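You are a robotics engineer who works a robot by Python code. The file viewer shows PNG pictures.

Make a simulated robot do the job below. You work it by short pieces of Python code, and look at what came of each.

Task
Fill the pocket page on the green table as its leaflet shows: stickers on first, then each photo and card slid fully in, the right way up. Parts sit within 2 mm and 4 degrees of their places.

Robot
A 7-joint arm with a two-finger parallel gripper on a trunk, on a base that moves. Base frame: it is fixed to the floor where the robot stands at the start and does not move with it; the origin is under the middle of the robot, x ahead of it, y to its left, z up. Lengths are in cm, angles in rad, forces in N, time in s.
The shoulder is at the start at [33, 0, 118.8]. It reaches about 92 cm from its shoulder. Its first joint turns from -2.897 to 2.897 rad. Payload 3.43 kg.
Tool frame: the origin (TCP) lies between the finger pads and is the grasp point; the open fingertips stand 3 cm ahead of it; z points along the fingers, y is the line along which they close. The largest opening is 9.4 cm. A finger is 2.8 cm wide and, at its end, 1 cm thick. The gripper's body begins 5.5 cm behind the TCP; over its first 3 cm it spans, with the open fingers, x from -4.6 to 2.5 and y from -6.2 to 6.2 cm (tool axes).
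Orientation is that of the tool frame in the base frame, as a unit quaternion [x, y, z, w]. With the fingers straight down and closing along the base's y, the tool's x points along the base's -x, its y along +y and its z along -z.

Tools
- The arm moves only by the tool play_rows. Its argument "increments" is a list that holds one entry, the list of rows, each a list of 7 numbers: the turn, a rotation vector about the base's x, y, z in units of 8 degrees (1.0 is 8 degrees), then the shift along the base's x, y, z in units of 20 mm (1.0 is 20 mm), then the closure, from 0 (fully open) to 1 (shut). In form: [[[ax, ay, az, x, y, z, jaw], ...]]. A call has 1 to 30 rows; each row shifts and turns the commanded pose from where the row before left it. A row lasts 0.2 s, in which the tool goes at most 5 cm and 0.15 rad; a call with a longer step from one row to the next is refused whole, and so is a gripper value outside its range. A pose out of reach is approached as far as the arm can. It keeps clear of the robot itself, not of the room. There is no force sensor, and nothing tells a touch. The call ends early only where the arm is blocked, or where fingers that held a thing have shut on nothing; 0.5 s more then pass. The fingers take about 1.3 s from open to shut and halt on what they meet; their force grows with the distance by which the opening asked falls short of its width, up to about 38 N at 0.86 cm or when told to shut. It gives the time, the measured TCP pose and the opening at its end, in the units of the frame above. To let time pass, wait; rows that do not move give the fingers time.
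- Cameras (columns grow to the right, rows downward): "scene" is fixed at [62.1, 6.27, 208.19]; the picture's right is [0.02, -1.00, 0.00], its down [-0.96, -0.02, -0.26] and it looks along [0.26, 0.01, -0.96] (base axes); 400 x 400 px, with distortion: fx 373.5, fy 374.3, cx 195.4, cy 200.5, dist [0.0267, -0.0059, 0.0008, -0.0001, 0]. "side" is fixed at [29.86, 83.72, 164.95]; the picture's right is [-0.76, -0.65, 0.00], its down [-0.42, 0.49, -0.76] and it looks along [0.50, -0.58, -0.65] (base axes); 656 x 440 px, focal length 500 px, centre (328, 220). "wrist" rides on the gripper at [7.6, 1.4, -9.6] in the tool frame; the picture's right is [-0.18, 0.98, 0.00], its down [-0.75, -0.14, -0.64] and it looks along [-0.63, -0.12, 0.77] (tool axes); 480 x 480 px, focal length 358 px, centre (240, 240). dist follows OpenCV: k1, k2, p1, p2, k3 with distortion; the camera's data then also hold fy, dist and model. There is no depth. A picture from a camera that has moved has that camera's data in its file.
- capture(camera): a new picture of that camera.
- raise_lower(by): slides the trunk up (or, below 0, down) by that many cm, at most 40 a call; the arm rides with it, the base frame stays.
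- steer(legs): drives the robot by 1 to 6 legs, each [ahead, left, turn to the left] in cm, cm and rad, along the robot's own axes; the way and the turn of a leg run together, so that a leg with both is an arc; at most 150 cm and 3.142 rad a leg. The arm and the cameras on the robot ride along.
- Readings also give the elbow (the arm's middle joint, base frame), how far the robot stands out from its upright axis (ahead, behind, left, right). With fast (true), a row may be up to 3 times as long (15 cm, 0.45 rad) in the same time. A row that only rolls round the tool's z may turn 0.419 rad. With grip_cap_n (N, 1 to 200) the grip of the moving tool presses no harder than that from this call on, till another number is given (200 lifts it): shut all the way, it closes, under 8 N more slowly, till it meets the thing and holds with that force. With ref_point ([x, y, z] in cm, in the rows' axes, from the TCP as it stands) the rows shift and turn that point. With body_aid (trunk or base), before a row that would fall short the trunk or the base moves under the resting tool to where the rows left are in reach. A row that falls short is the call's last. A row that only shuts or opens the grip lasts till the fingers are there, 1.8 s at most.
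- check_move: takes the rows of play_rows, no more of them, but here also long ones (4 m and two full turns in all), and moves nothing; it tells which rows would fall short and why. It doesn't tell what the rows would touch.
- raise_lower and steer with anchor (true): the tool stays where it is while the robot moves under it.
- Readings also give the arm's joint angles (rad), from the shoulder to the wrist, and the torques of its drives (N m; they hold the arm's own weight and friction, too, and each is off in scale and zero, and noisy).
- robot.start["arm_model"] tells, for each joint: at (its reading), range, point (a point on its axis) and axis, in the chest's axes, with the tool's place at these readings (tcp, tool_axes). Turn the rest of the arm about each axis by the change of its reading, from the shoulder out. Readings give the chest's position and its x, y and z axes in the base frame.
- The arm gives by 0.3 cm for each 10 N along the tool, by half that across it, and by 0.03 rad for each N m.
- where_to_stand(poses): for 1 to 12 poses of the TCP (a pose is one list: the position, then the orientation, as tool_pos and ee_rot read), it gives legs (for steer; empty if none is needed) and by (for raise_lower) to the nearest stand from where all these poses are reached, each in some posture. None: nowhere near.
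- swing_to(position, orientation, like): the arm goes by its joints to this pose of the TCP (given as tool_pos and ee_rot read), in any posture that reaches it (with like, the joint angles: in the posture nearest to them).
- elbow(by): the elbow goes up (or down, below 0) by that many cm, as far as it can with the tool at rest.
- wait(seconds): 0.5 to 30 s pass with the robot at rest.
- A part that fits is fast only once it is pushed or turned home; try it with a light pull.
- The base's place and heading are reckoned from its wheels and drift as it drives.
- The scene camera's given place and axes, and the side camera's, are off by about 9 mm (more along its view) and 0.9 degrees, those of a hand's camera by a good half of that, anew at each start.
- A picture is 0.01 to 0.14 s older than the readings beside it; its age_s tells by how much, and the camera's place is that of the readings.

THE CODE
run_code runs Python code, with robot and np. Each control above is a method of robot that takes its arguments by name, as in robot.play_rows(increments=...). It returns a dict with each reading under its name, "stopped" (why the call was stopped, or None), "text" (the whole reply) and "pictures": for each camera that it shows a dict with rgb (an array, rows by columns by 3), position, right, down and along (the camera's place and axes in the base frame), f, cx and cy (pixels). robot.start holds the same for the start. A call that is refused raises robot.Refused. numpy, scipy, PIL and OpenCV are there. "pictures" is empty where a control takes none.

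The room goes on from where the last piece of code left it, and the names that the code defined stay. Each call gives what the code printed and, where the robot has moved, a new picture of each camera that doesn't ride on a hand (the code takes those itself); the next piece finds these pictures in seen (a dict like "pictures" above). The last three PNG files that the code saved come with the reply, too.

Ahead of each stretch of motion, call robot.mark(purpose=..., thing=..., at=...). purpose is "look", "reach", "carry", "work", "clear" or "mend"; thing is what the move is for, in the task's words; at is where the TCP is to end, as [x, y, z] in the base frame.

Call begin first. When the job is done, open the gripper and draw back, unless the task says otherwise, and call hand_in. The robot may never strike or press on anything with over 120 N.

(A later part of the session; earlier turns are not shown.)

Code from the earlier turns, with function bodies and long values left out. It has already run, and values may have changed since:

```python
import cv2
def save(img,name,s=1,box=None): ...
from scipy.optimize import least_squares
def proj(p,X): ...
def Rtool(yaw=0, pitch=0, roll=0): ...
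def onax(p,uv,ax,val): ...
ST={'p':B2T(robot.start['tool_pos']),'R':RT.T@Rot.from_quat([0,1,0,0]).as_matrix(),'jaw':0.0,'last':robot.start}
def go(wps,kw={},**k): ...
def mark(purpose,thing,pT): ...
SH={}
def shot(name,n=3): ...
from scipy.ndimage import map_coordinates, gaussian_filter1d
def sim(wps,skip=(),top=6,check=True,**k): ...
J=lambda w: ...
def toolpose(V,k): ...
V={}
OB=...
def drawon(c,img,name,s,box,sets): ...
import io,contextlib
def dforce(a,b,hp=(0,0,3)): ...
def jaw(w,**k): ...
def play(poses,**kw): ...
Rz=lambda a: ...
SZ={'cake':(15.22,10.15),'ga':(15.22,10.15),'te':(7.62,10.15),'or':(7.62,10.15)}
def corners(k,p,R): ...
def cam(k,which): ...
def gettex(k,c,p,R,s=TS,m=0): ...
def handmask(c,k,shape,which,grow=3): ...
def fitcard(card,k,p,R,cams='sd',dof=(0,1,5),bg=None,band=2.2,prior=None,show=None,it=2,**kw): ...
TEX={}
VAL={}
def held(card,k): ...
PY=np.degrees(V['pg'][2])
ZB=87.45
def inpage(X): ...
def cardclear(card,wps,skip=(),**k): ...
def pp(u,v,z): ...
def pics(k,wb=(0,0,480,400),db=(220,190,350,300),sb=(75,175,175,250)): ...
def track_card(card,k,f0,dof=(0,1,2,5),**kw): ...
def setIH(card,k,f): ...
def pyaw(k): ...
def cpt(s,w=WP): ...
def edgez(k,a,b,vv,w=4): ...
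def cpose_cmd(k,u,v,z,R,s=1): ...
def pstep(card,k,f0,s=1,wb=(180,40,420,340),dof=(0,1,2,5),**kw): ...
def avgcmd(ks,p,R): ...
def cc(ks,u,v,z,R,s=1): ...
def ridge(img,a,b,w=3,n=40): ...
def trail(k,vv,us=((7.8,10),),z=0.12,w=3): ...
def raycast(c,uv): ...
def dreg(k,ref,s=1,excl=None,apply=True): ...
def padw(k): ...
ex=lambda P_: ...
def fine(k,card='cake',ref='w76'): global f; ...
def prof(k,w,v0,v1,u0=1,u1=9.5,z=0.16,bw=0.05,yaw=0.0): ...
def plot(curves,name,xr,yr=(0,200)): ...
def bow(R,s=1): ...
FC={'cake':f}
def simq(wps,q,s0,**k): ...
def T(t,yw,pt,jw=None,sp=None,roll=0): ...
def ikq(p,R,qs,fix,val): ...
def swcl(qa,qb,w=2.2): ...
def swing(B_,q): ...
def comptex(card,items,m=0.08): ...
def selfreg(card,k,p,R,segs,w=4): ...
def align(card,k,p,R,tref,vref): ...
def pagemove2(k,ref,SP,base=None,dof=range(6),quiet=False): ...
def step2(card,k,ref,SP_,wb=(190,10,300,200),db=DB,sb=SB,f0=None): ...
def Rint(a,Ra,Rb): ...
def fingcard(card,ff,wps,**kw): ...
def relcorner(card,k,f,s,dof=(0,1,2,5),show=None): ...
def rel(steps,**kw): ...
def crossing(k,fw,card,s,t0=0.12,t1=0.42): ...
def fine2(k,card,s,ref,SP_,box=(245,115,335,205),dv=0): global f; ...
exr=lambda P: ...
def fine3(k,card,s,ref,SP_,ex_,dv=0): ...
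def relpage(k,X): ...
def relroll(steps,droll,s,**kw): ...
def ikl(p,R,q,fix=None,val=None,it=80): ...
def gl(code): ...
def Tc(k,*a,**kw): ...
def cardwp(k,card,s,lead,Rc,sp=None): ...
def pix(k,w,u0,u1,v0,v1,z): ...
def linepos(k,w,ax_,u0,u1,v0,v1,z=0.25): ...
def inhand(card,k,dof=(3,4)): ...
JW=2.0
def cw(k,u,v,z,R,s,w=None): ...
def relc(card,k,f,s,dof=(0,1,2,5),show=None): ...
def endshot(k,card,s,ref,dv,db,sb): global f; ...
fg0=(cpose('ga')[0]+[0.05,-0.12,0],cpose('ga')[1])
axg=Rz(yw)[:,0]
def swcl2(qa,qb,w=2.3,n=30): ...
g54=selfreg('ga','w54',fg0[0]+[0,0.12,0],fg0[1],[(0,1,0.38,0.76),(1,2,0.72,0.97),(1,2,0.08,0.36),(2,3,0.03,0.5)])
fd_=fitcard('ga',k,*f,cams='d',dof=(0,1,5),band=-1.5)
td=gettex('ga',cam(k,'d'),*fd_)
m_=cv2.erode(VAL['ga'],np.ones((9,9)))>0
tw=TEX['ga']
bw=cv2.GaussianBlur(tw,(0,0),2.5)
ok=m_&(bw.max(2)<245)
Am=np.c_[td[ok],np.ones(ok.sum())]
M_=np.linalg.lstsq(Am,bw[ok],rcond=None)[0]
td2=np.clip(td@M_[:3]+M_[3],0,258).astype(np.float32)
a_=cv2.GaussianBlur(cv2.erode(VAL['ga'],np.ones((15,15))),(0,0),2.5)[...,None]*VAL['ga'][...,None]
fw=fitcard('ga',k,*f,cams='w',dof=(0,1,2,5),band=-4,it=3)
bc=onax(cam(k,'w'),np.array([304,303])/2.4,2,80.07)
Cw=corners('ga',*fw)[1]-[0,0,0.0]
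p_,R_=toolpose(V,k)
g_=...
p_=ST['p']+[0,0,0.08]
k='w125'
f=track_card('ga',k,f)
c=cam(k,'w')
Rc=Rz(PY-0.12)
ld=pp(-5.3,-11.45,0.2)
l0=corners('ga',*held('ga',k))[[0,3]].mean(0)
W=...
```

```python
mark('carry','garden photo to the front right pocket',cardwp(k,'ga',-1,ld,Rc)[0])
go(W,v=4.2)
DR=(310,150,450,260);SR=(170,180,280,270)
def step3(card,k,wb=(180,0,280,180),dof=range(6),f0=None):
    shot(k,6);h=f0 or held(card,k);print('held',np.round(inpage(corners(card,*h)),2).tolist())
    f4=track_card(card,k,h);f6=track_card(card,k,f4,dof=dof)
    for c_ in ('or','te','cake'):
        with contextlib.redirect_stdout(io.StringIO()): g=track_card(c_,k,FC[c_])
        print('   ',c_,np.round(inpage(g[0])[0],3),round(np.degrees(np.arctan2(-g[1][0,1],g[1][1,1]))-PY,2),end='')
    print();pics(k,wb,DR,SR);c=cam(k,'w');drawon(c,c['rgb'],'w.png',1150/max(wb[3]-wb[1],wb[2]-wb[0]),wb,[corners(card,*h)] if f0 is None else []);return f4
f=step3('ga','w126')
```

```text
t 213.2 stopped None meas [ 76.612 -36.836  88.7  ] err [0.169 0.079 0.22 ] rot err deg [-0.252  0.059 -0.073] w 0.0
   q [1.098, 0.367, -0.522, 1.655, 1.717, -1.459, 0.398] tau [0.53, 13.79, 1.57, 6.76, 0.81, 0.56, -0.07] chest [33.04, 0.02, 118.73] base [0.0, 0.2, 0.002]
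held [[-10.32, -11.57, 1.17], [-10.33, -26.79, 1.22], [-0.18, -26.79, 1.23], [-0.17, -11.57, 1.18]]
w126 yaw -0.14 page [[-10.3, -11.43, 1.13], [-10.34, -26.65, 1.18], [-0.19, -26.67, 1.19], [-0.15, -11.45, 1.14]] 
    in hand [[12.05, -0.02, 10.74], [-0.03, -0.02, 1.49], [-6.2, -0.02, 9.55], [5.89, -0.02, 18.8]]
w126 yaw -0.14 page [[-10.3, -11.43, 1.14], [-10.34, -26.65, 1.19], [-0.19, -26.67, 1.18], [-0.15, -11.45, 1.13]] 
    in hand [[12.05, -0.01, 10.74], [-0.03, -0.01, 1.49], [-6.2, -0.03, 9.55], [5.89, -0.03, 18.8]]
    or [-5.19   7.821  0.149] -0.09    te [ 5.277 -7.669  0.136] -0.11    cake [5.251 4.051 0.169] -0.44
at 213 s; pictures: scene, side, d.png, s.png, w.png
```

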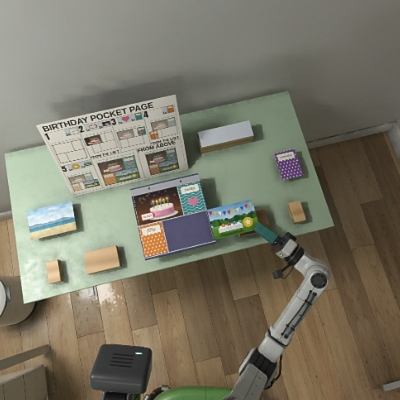

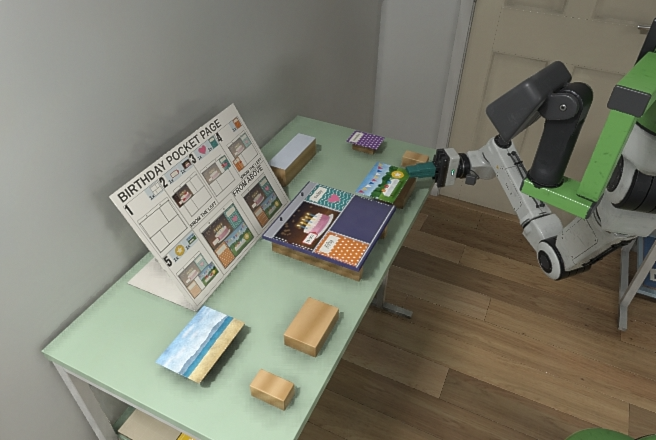

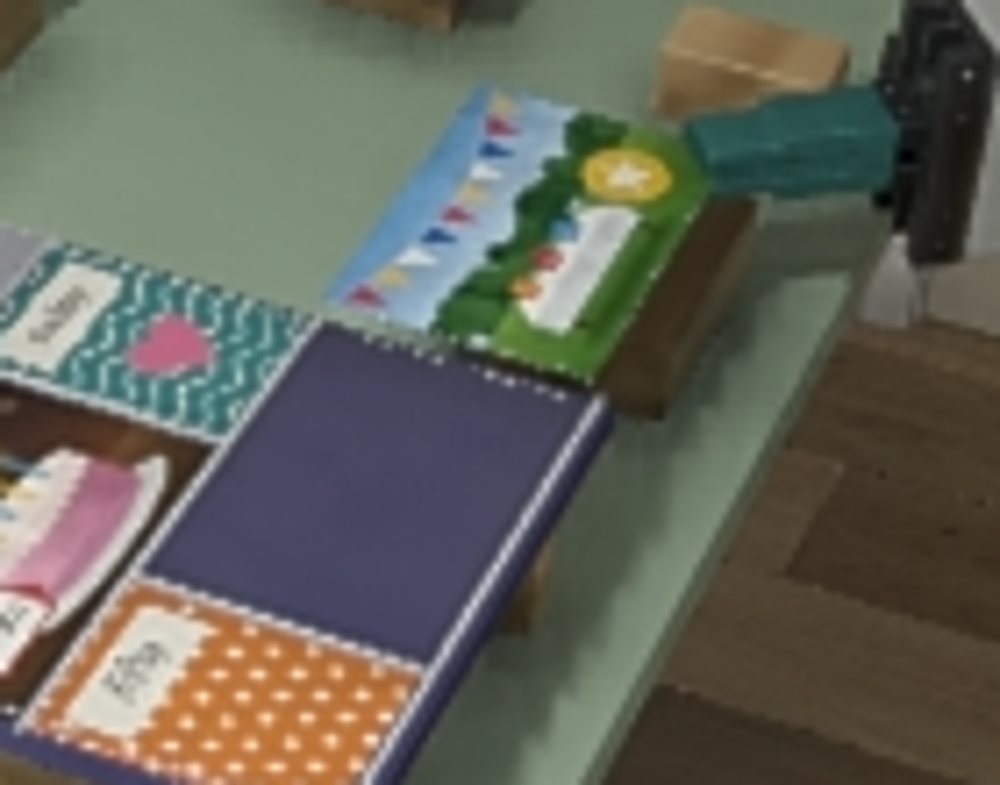

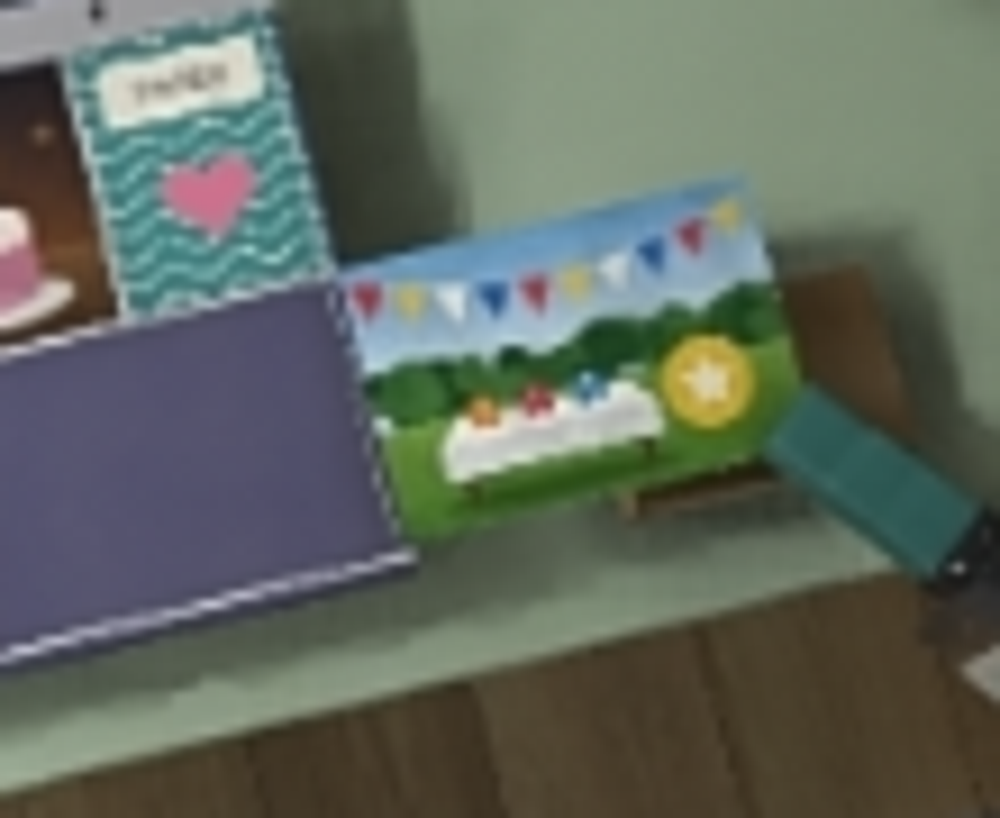

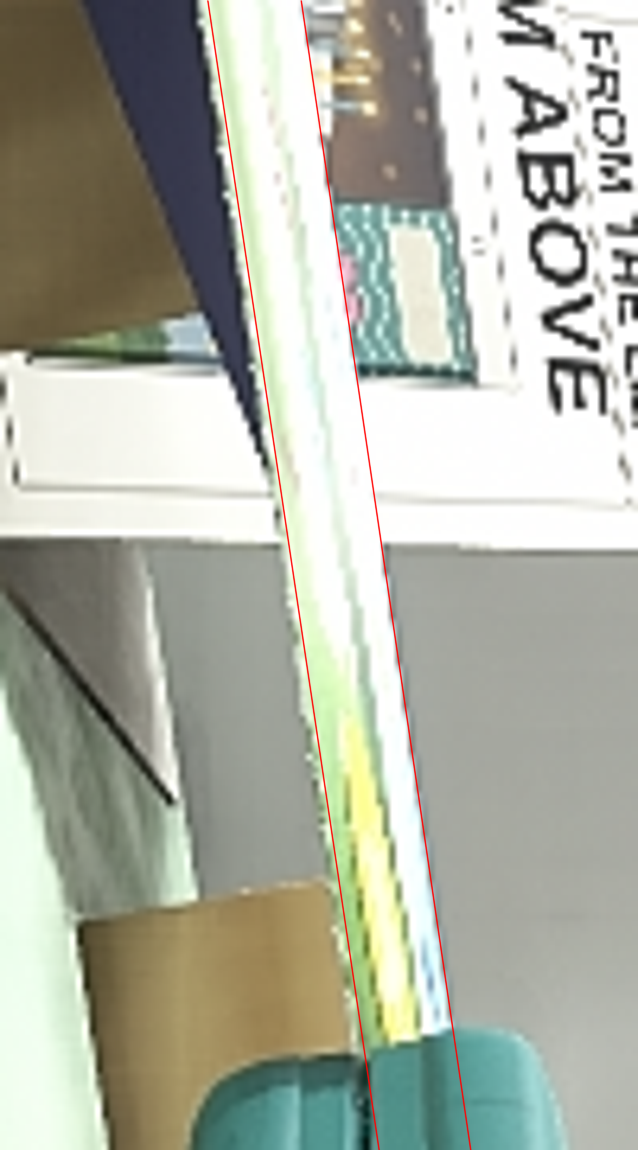

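```python
rel([(-0.04,-0.03,-0.16),(-0.05,-0.03,-0.27),(-0.02,-0.01,-0.27),(0,0,-0.15),(0,0,-0.06)])
f=step3('ga','w127');print(dforce('w126','w127'))
```

```text
t 214.5 stopped None meas [ 76.342 -36.99   87.5  ] err [ 0.009 -0.005 -0.07 ] rot err deg [-0.118 -0.031 -0.073] w 0.0
   q [1.098, 0.36, -0.518, 1.63, 1.717, -1.466, 0.37] tau [0.12, 14.05, 1.67, 6.71, 0.94, 0.4, -0.12] chest [33.04, 0.02, 118.73] base [0.0, 0.2, 0.002]
held [[-10.55, -11.62, 0.09], [-10.57, -26.84, 0.13], [-0.42, -26.86, 0.14], [-0.4, -11.64, 0.1]]
w127 yaw -0.2 page [[-10.45, -11.48, 0.11], [-10.5, -26.7, 0.15], [-0.35, -26.74, 0.16], [-0.3, -11.52, 0.12]] 
    in hand [[12.01, 0.04, 10.8], [-0.08, 0.04, 1.55], [-6.25, 0.04, 9.61], [5.83, 0.04, 18.86]]
w127 yaw -0.19 page [[-10.45, -11.48, 0.13], [-10.5, -26.7, 0.14], [-0.35, -26.74, 0.15], [-0.3, -11.52, 0.13]] 
    in hand [[12.01, 0.05, 10.8], [-0.08, 0.03, 1.55], [-6.25, 0.03, 9.61], [5.84, 0.05, 18.86]]
    or [-5.189  7.821  0.146] -0.09    te [ 5.276 -7.666  0.133] -0.09    cake [5.252 4.049 0.163] -0.44
[ 0.601 -0.503 -0.332]
at 215 s; pictures: scene, side, d.png, s.png, w.png
```

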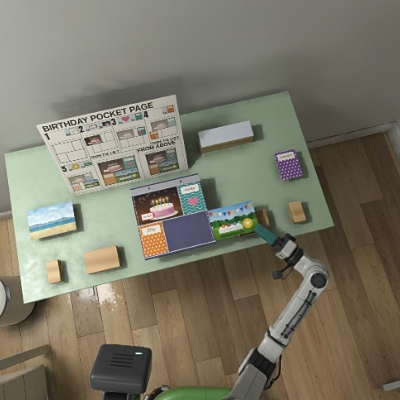

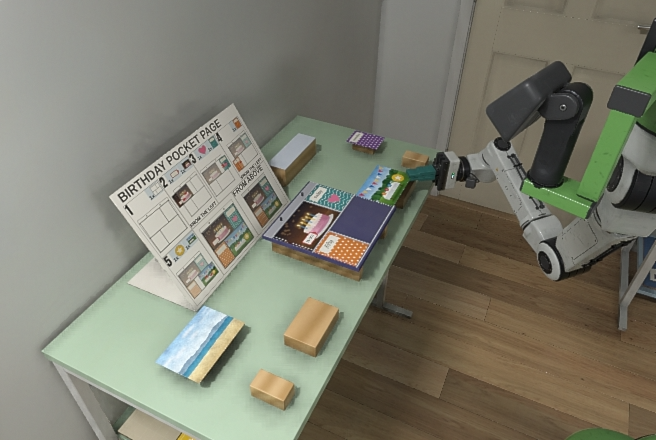

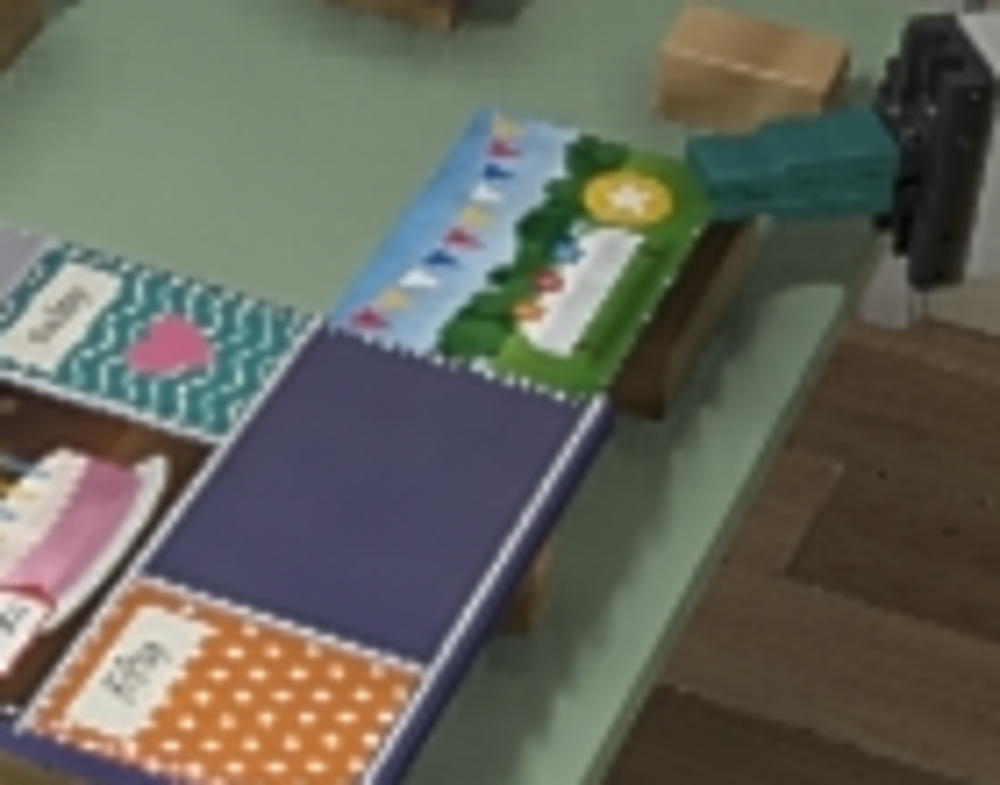

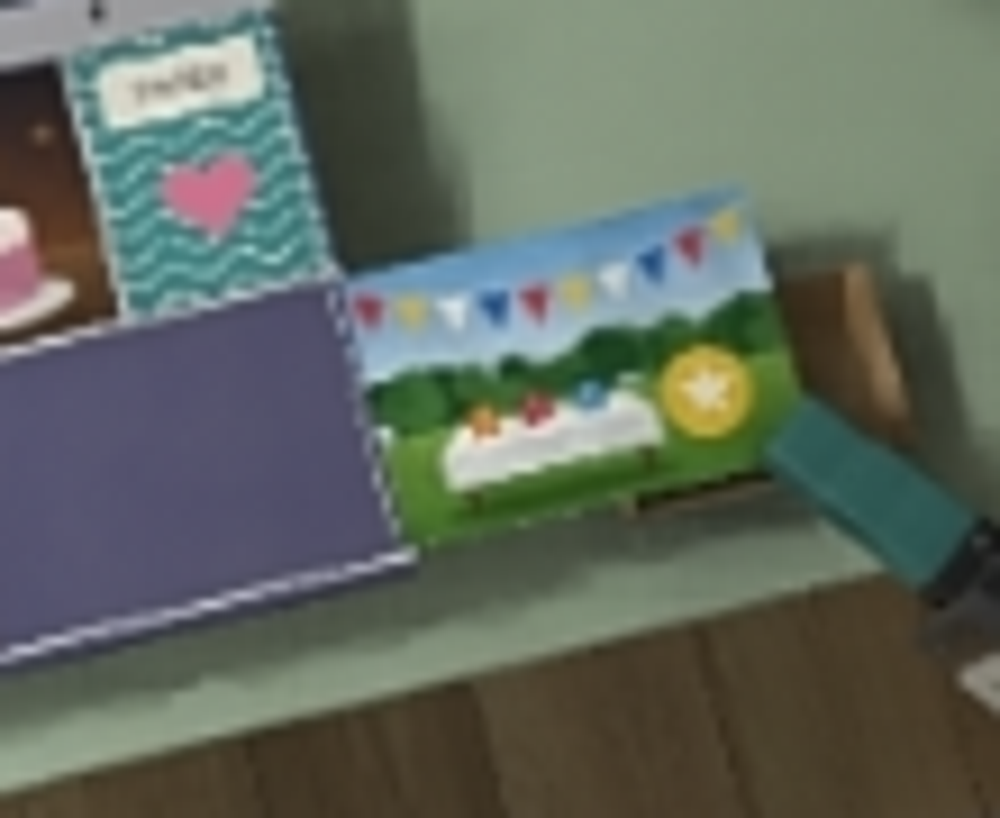

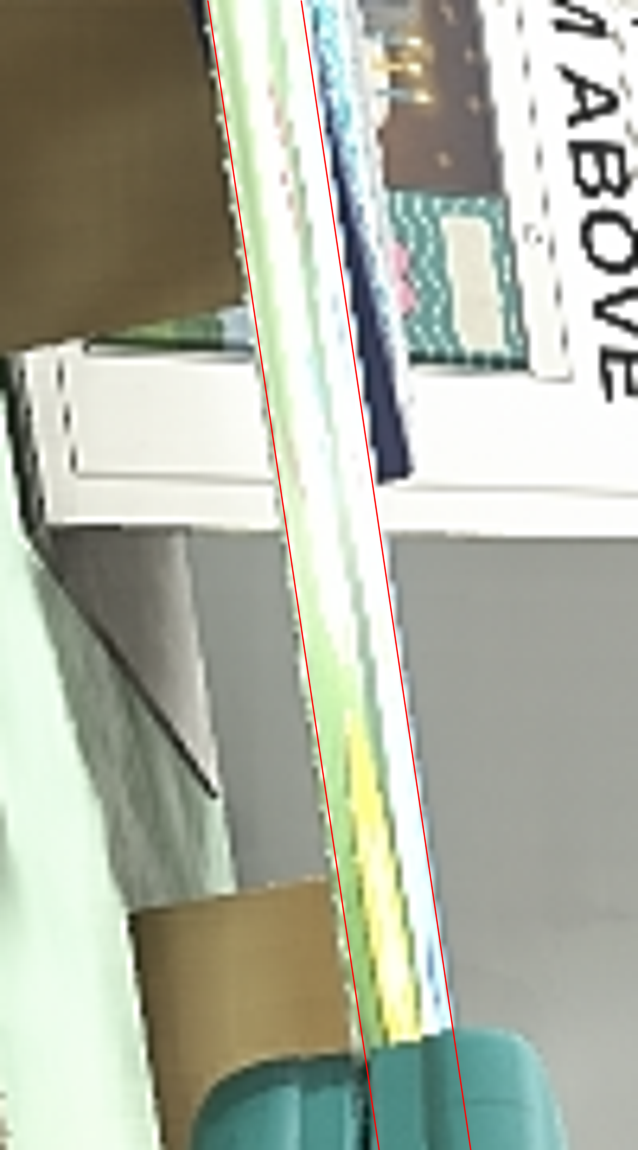

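```python
def defl(card,k,ref):
    c=cam(ref,'w');h=held(card,ref);w_,h_=SZ[card];G=np.array([[a,b,0] for a in np.linspace(-h_/2+.25,h_/2-2,50) for b in np.linspace(-w_/2+.2,w_/2-.2,120)])
    uv=proj(c,G@h[1].T+h[0]);ok=(uv>2).all(1)&(uv<477).all(1);hm=handmask(c,ref,c['rgb'].shape,'w',7);ok[ok]&=~hm[uv[ok,1].astype(int),uv[ok,0].astype(int)];G=G[ok]
    g=lambda kk:cv2.GaussianBlur(SH[kk]['w']['rgb'][...,2].astype(float),(0,0),.7);a=map_coordinates(g(ref),uv[ok].T[::-1],order=1);Bm=g(k)
    def fn(x):
        G2=G.copy();G2[:,2]=x[0]+G[:,:2]@x[1:3]/10;return map_coordinates(Bm,proj(c,G2@h[1].T+h[0]).T[::-1],order=1)*(1+x[3])+x[4]*100-a
    s=least_squares(fn,np.zeros(5),jac=lambda x:np.array([(fn(x+.01*e)-fn(x-.01*e))/.02 for e in np.eye(5)]).T,loss='soft_l1',f_scale=5)
    C=corners(card,np.zeros(3),np.eye(3));print(k,'deflection FL FR BR BL',np.round(s.x[0]+C[:,:2]@s.x[1:3]/10,3))
defl('ga','w127','w126');defl('ga','w125','w126')
```

```text
w127 deflection FL FR BR BL [ 0.089 -0.018  0.002  0.11 ]
w125 deflection FL FR BR BL [ 0.039 -0.014 -0.038  0.014]
at 215 s; pictures: none, as the robot has not moved
```

```python
mark('work','garden photo into the front right pocket',ST['p']+[0,12.3,0])
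rel([(0.02,0.05,0.09),(0.02,0.13,0.04),(0,0.25,0),(0,0.3,0),(0,0.3,0),(0,0.15,0)])
f=step3('ga','w128');defl('ga','w128','w126');print(dforce('w127','w128'))
```

```text
t 216.0 stopped None meas [ 76.219 -35.879  87.58 ] err [-0.15  -0.074 -0.12 ] rot err deg [-0.252  0.059 -0.073] w 0.0
   q [1.098, 0.332, -0.522, 1.674, 1.7, -1.461, 0.389] tau [0.82, 14.06, 1.65, 7.03, 0.93, 0.34, -0.06] chest [33.04, 0.03, 118.73] base [0.0, 0.2, 0.002]
held [[-10.59, -10.5, 0.15], [-10.61, -25.72, 0.21], [-0.46, -25.74, 0.21], [-0.44, -10.52, 0.15]]
w128 yaw -0.2 page [[-10.46, -10.33, 0.2], [-10.51, -25.55, 0.26], [-0.36, -25.58, 0.27], [-0.31, -10.36, 0.2]] 
    in hand [[12.01, 0.07, 10.85], [-0.08, 0.07, 1.6], [-6.24, 0.07, 9.66], [5.84, 0.07, 18.91]]
w128 yaw -0.21 page [[-10.46, -10.33, 0.21], [-10.51, -25.55, 0.27], [-0.36, -25.58, 0.25], [-0.31, -10.36, 0.19]] 
    in hand [[12.01, 0.08, 10.85], [-0.07, 0.08, 1.6], [-6.24, 0.06, 9.66], [5.84, 0.06, 18.91]]
    or [-5.189  7.821  0.146] -0.09    te [ 5.276 -7.666  0.133] -0.09    cake [5.252 4.049 0.163] -0.44
w128 deflection FL FR BR BL [ 0.035 -0.007 -0.022  0.02 ]
[ 0.947  0.257 -0.148]
at 216 s; pictures: scene, side, d.png, s.png, w.png
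```

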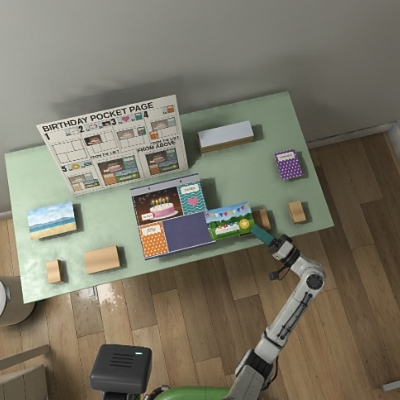

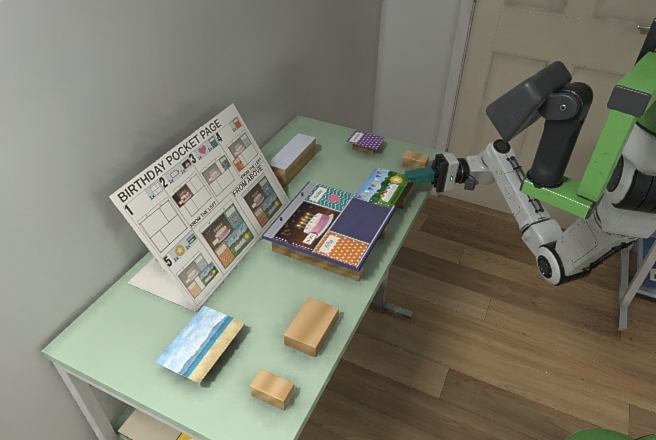

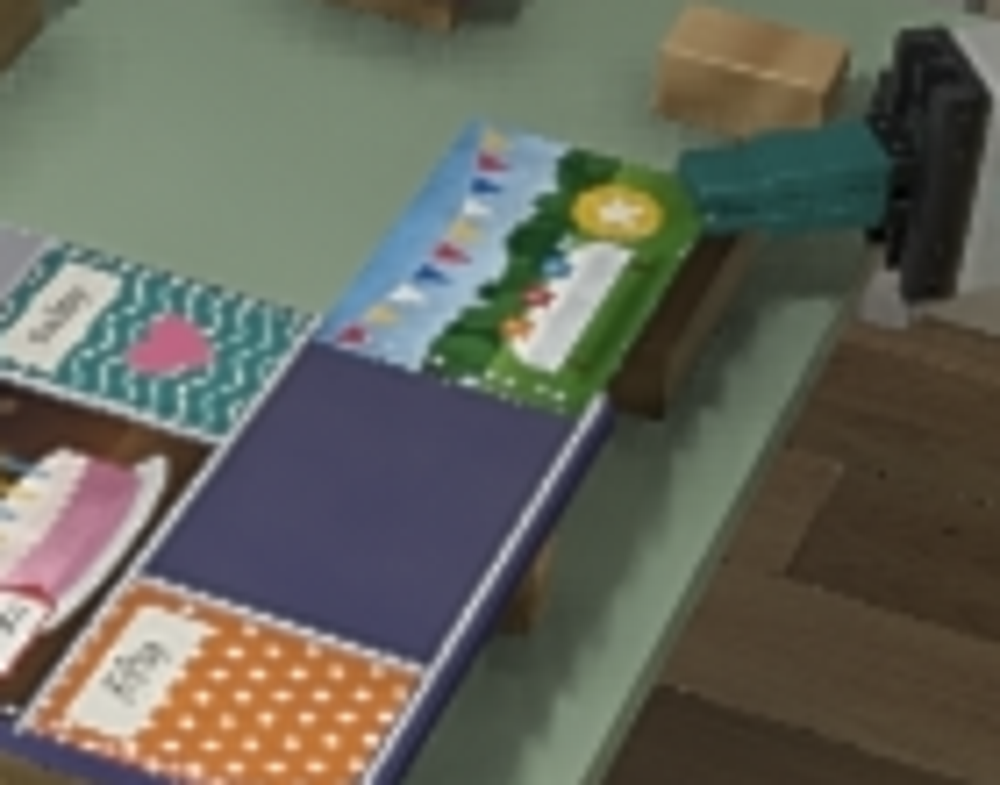

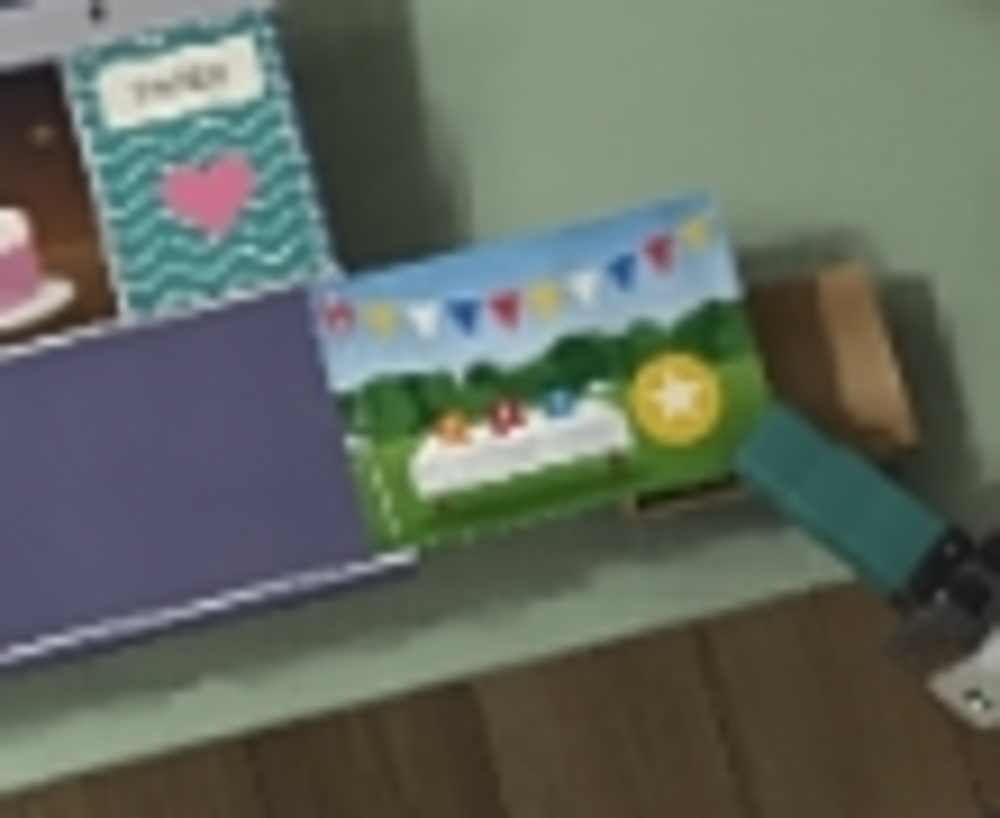

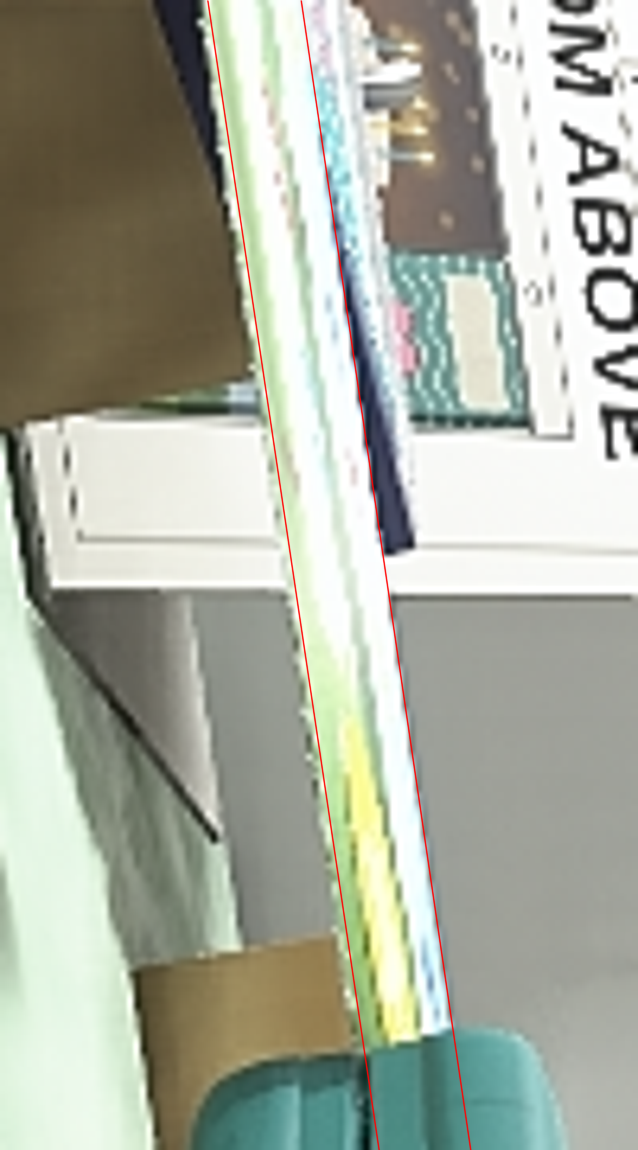

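```python
rel([(0.011*a,a,-0.008*a) for a in [0.3,0.5]+[0.65]*11+[0.45,0.2]])
f=step3('ga','w129');defl('ga','w129','w126');print(dforce('w128','w129'))
```

```text
t 219.2 stopped None meas [ 76.478 -27.183  87.54 ] err [ 0.05   0.022 -0.091] rot err deg [-0.118 -0.031 -0.073] w 0.0
   q [1.063, 0.133, -0.552, 1.911, 1.573, -1.419, 0.456] tau [-0.14, 8.9, -0.07, 6.94, 0.74, 0.4, -0.1] chest [33.04, 0.02, 118.73] base [0.0, 0.2, 0.002]
held [[-10.43, -1.77, 0.13], [-10.45, -16.99, 0.15], [-0.3, -17.0, 0.17], [-0.28, -1.78, 0.14]]
w129 yaw -0.22 page [[-10.39, -1.74, 0.13], [-10.45, -16.96, 0.15], [-0.3, -17.0, 0.17], [-0.24, -1.78, 0.14]] 
    in hand [[11.95, 0.02, 10.7], [-0.12, 0.02, 1.43], [-6.3, 0.02, 9.49], [5.77, 0.02, 18.75]]
w129 yaw -0.19 page [[-10.4, -1.74, 0.16], [-10.44, -16.96, 0.13], [-0.29, -16.99, 0.13], [-0.25, -1.77, 0.16]] 
    in hand [[11.95, 0.06, 10.69], [-0.13, -0.0, 1.44], [-6.3, -0.02, 9.49], [5.78, 0.04, 18.75]]
    or [-5.157  7.89   0.153] -0.24    te [ 5.265 -7.641  0.135] -0.29    cake [5.275 4.075 0.162] -0.59
w129 deflection FL FR BR BL [ 0.056 -0.006  0.016  0.078]
[-4.548 -2.706  2.414]
at 219 s; pictures: scene, side, d.png, s.png, w.png
```

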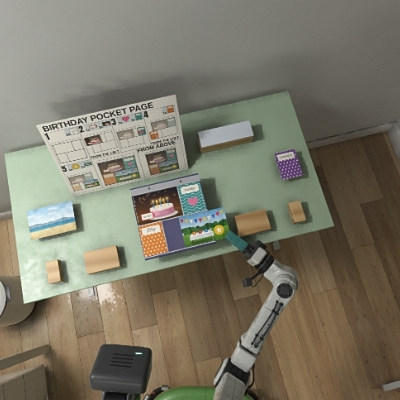

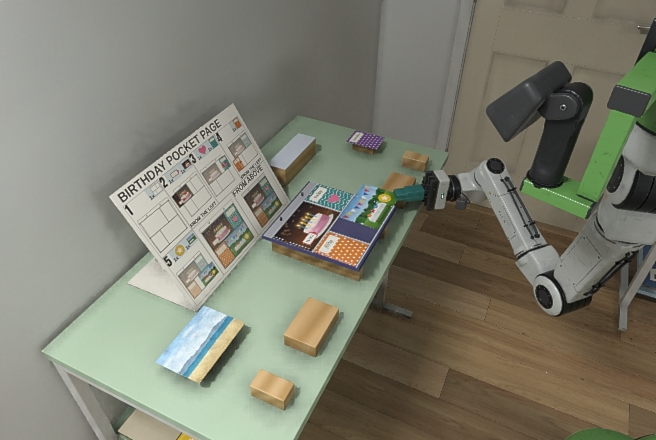

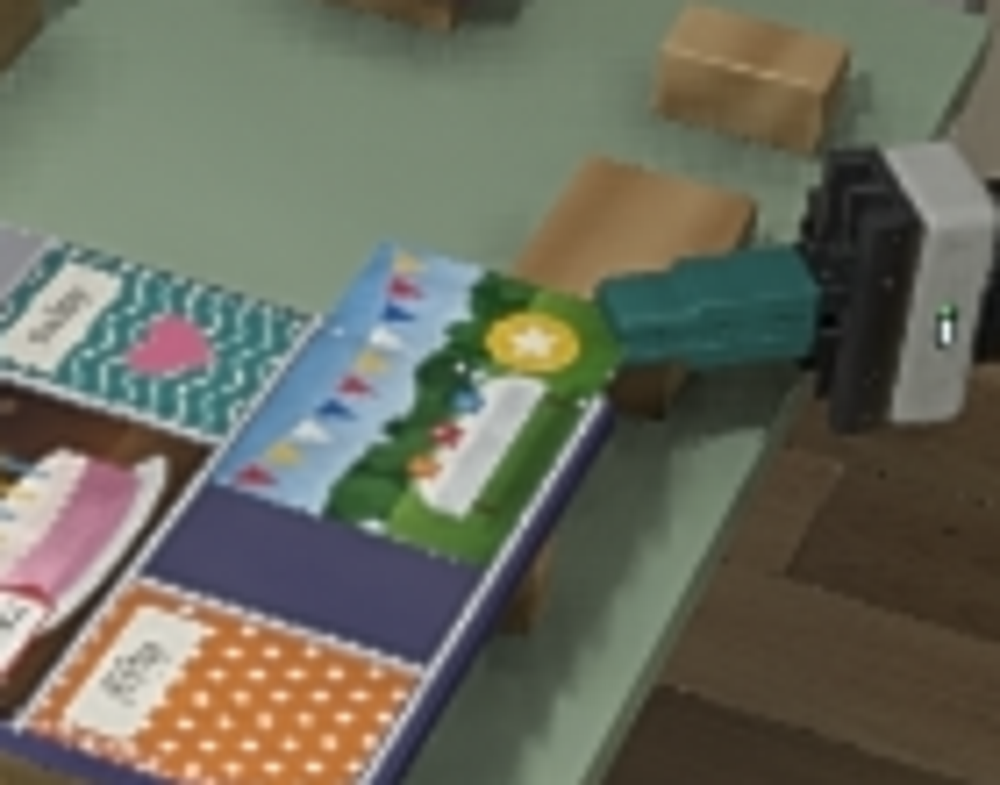

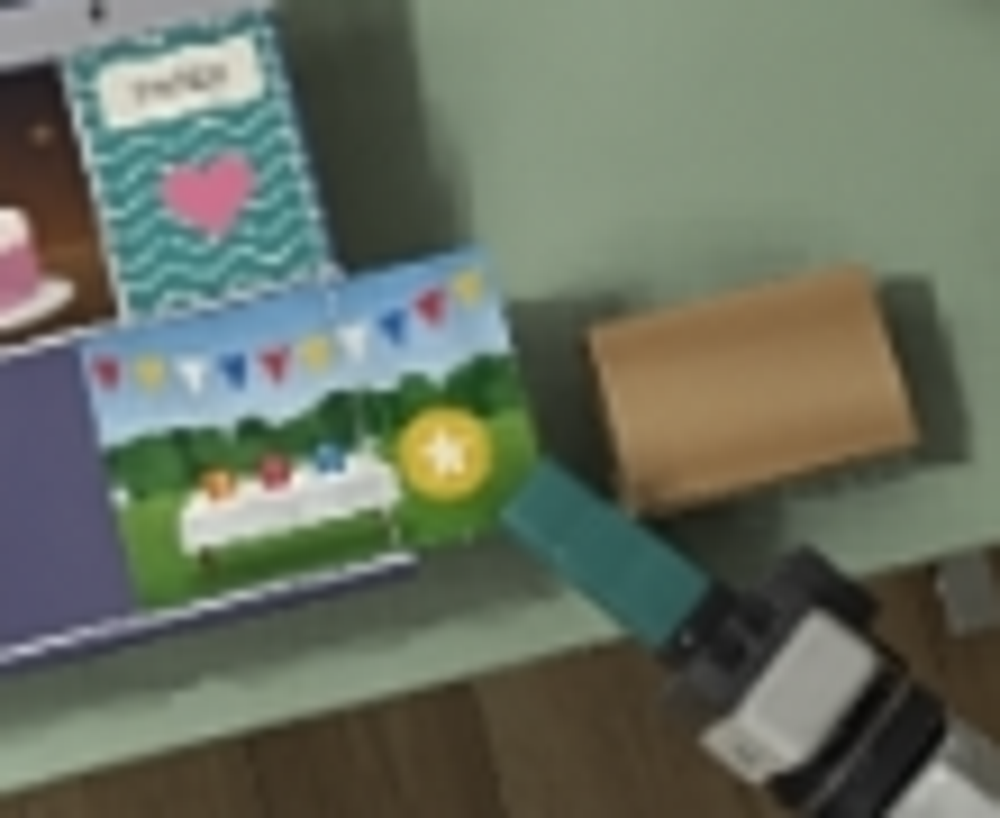

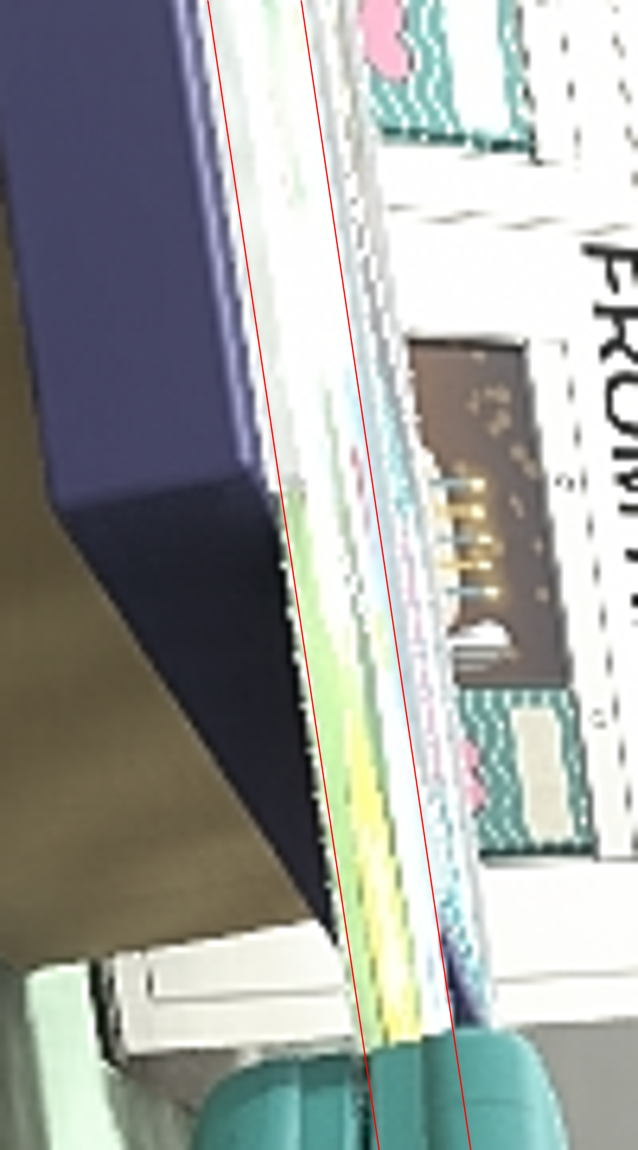

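```python
rel([(0.012*a,a,dz) for a,dz in [(0.2,0.03),(0.35,0.01),(0.4,0),(0.45,0),(0.45,0),(0.45,0),(0.25,0)]])
f=step3('ga','w130');defl('ga','w130','w126');print(dforce('w129','w130'))
k='w130';RPr=Rtool(42,26)@Rz(-10);pm,Rm=toolpose(V,k);print(inpage(pm+Rm@cpt(-1,JW)),RPr[:,1])
W=[cw(k,-8.8,-13.8,1.15,Rint(.45,Rm,RPr),-1),cw(k,-6.2,-15.25,0.55,Rint(.85,Rm,RPr),-1),cw(k,-5.35,-15.1,-0.12,RPr,-1),cw(k,-5.35,-14.45,-0.12,RPr,-1)+(None,0.45),cw(k,-5.55,-12.45,-0.08,RPr,-1)+(None,0.45)]
js=ST['jaw'];ST['jaw']=J(JW);sim(W,v=1.5,w=0.08);fingcard('ga',f,W,v=1.5,w=0.08);ST['jaw']=js
```

```text
t 221.1 stopped None meas [ 76.499 -24.629  87.59 ] err [ 0.05   0.026 -0.081] rot err deg [-0.252  0.059 -0.073] w 0.0
   q [1.045, 0.075, -0.562, 1.974, 1.529, -1.403, 0.471] tau [0.68, 8.51, -0.08, 6.9, 0.89, 0.51, -0.16] chest [33.04, 0.03, 118.73] base [0.0, 0.2, 0.002]
held [[-10.31, 0.74, 0.12], [-10.33, -14.48, 0.18], [-0.18, -14.49, 0.19], [-0.16, 0.73, 0.13]]
w130 yaw -0.16 page [[-10.34, 0.92, 0.14], [-10.39, -14.3, 0.2], [-0.24, -14.33, 0.21], [-0.2, 0.89, 0.15]] 
    in hand [[12.11, 0.04, 10.72], [0.02, 0.04, 1.47], [-6.14, 0.04, 9.53], [5.94, 0.04, 18.78]]
w130 yaw -0.19 page [[-10.34, 0.92, 0.17], [-10.39, -14.3, 0.23], [-0.24, -14.33, 0.18], [-0.19, 0.89, 0.12]] 
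    in hand [[12.11, 0.06, 10.73], [0.03, 0.07, 1.47], [-6.14, 0.02, 9.53], [5.94, 0.02, 18.78]]
    or [-5.157  7.891  0.157] -0.25    te [ 5.265 -7.639  0.139] -0.29    cake [5.274 4.077 0.168] -0.59
w130 deflection FL FR BR BL [-0.082 -0.028  0.072  0.017]
[ 0.309  0.266 -0.651]
[[-10.01  -12.304   1.155]] [0.205 0.418 0.885]
14 rows; end q [ 0.93  0.33 -0.69  1.96  1.2  -1.5   0.59] ik err 0.0
   [(('fup', 'board'), (0.43, 13)), (('flo', 'board'), (0.67, 0)), (('flo', 'cake'), (2.39, 6)), (('rail', 'cake'), (2.9, 4)), (('rail', 'table'), (3.44, 0)), (('body', 'table'), (3.81, 0))]
14 rows: every row is in reach
   fup [1.08, 1.14, 1.12, 0.93, 0.81, 1.0, 0.65, 0.27, 0.03, 0.01, -0.02, -0.01, -0.01, -0.02]
   flo [0.83, 0.69, 0.65, 0.94, 1.5, 2.07, 2.51, 2.34, 2.06, 1.8, 1.54, 1.28, 1.07, 0.97]
at 221 s; pictures: scene, side, d.png, s.png, w.png
```

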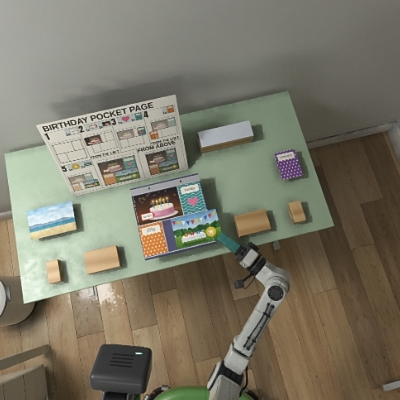

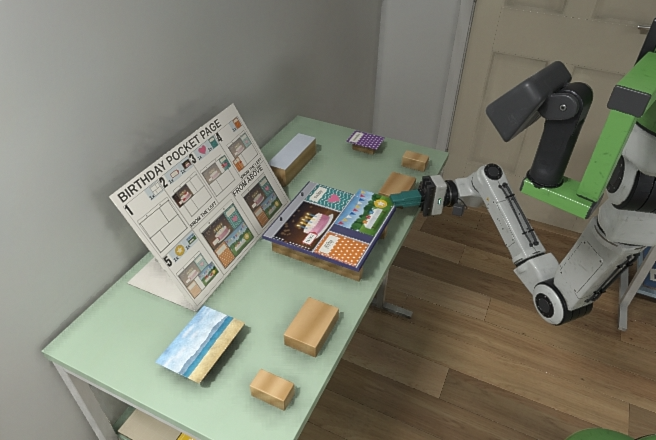

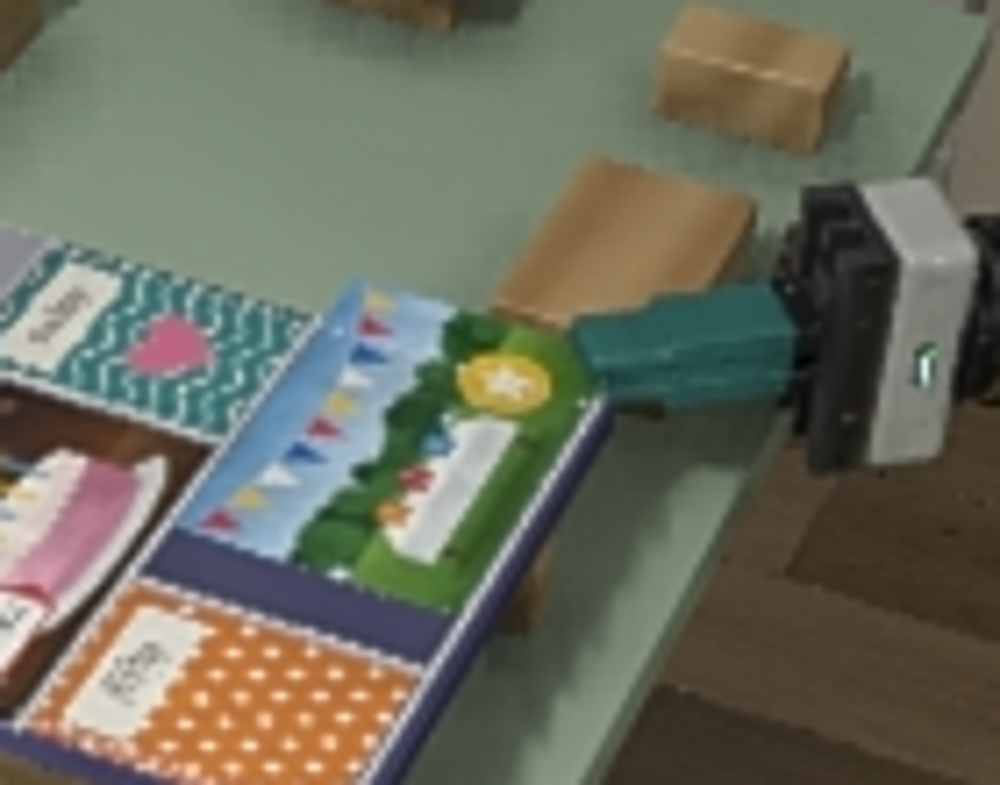

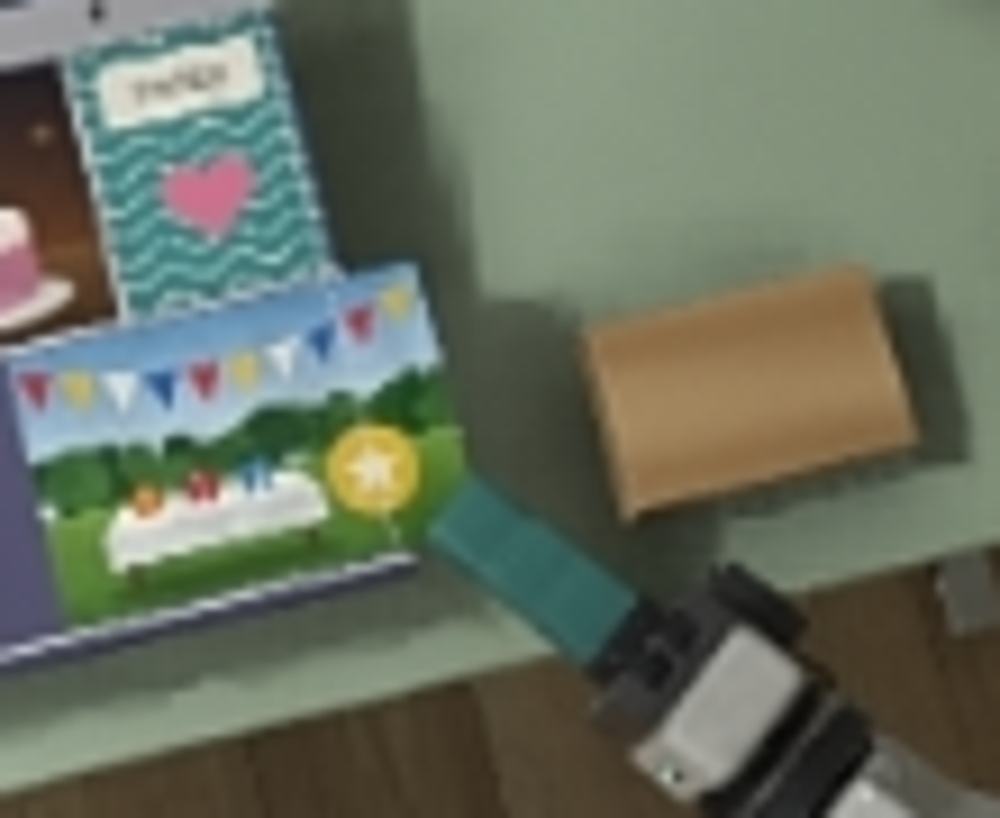

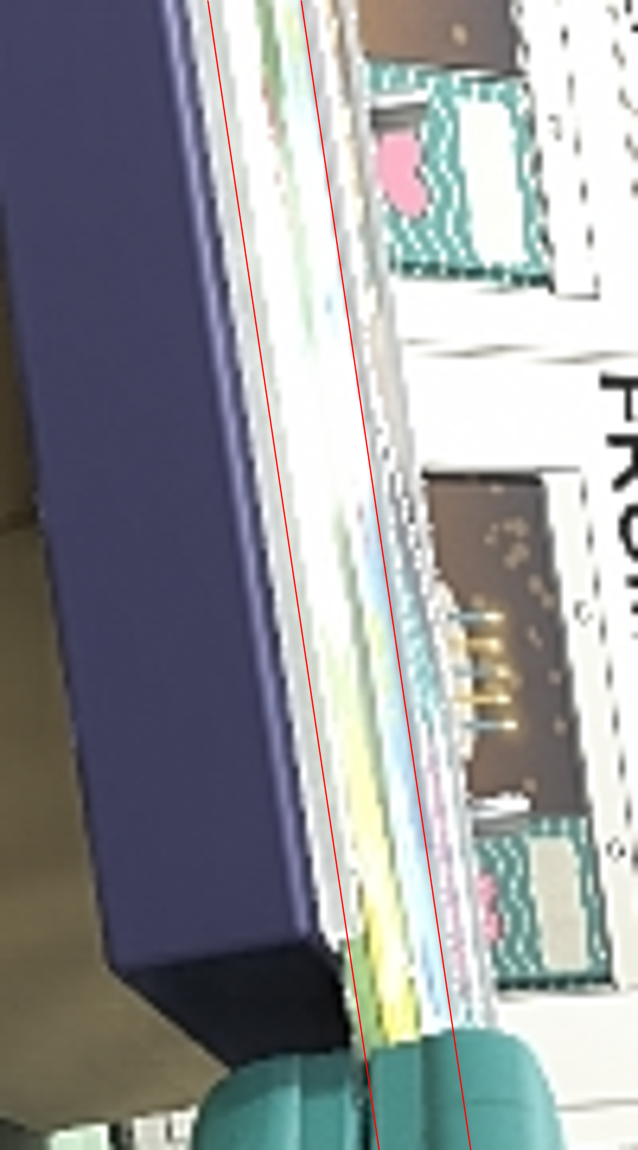

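```python
mark('clear','garden photo',ST['p']);jaw(JW)
k='w131';shot(k,4);f=track_card('ga',k,(np.r_[f[0][:2],ZB+0.15],Rz(PY-0.18)))
mark('work','garden photo into the front right pocket',cw(k,-5.2,-11.35,0.1,RPr,-1)[0])
go(W,v=1.5,w=0.08)
def endshot2(k,card,s,ref,dv,db=(280,160,420,280),sb=(140,170,250,270)):
    global f
    shot(k,6);pm,Rm=toolpose(V,k);X=inpage(pm+Rm@cpt(s,JW))[0];print('corner',X,'force',dforce(ref,k))
    f=track_card(card,k,(f[0]+[0,dv,0],f[1]),dof=(0,1,5));X,fw=relc('gw',k,f,s)
    for c_ in ('or','te','cake'):
        with contextlib.redirect_stdout(io.StringIO()): FC[c_]=track_card(c_,k,FC[c_],dof=(0,1,5))
        print('   ',c_,np.round(inpage(corners(c_,*FC[c_]))[:,:2],2).tolist())
    pics(k,(100,0,430,330),db,sb);c=cam(k,'w');w_=SH[k]['r']['gripper_width']+.02;Q=np.array([[-s*1.38,w_/2,3.02],[-s*1.38,w_/2+.3,3.02],[-s*1.38,w_/2+.3,1],[-s*1.38,w_/2,1]])@Rm.T+pm
    drawon(c,c['rgb'],'w.png',6,(170,60,360,250),[Q]);return fw
fw=endshot2('w132','ga',-1,'w131',2.05)
```

```text
t 221.9 stopped None meas [ 76.506 -24.641  87.55 ] err [ 0.057  0.014 -0.121] rot err deg [-0.252  0.059 -0.073] w 2.01
   q [1.044, 0.075, -0.562, 1.972, 1.529, -1.403, 0.471] tau [0.94, 9.0, -0.12, 6.49, 0.79, 0.62, -0.09] chest [33.04, 0.03, 118.73] base [0.0, 0.2, 0.002]
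w131 yaw -0.17 page [[-10.36, 0.9, 0.15], [-10.4, -14.32, 0.15], [-0.25, -14.35, 0.15], [-0.21, 0.87, 0.15]] 
    in hand [[12.12, 0.08, 10.7], [0.03, 0.02, 1.45], [-6.14, 0.02, 9.51], [5.95, 0.07, 18.76]]
t 225.0 stopped None meas [ 81.257 -24.813  88.12 ] err [0.031 0.207 0.058] rot err deg [ 0.278 -0.014 -0.268] w 2.01
   q [0.944, 0.333, -0.717, 1.962, 1.203, -1.489, 0.599] tau [0.39, 12.4, 2.21, 6.49, 0.17, 0.77, -0.08] chest [33.04, 0.03, 118.82] base [0.0, 0.2, 0.002]
corner [ -5.607 -12.317   0.015] force [ 0.882  3.334 -1.182]
w132 yaw -0.82 page [[-10.28, 2.94, 0.15], [-10.49, -12.27, 0.15], [-0.34, -12.42, 0.15], [-0.13, 2.8, 0.15]] 
    in hand [[15.17, 6.39, 8.94], [4.86, 0.12, -0.34], [-2.45, 2.16, 6.4], [7.86, 8.43, 15.69]]
w132 corner rel. to outer edge mid (u,v,z) [-0.249 -0.139 -0.042] wrist-fit minus fixed [ 0.123  0.168 -0.076] [ 0.    0.   -0.43]
    or [[-10.22, 11.72], [-10.25, 4.1], [-0.1, 4.06], [-0.07, 11.68]]
    te [[0.21, -3.81], [0.17, -11.43], [10.32, -11.48], [10.36, -3.86]]
    cake [[0.28, 11.74], [0.12, -3.48], [10.27, -3.59], [10.43, 11.63]]
at 225 s; pictures: scene, side, d.png, s.png, w.png
```

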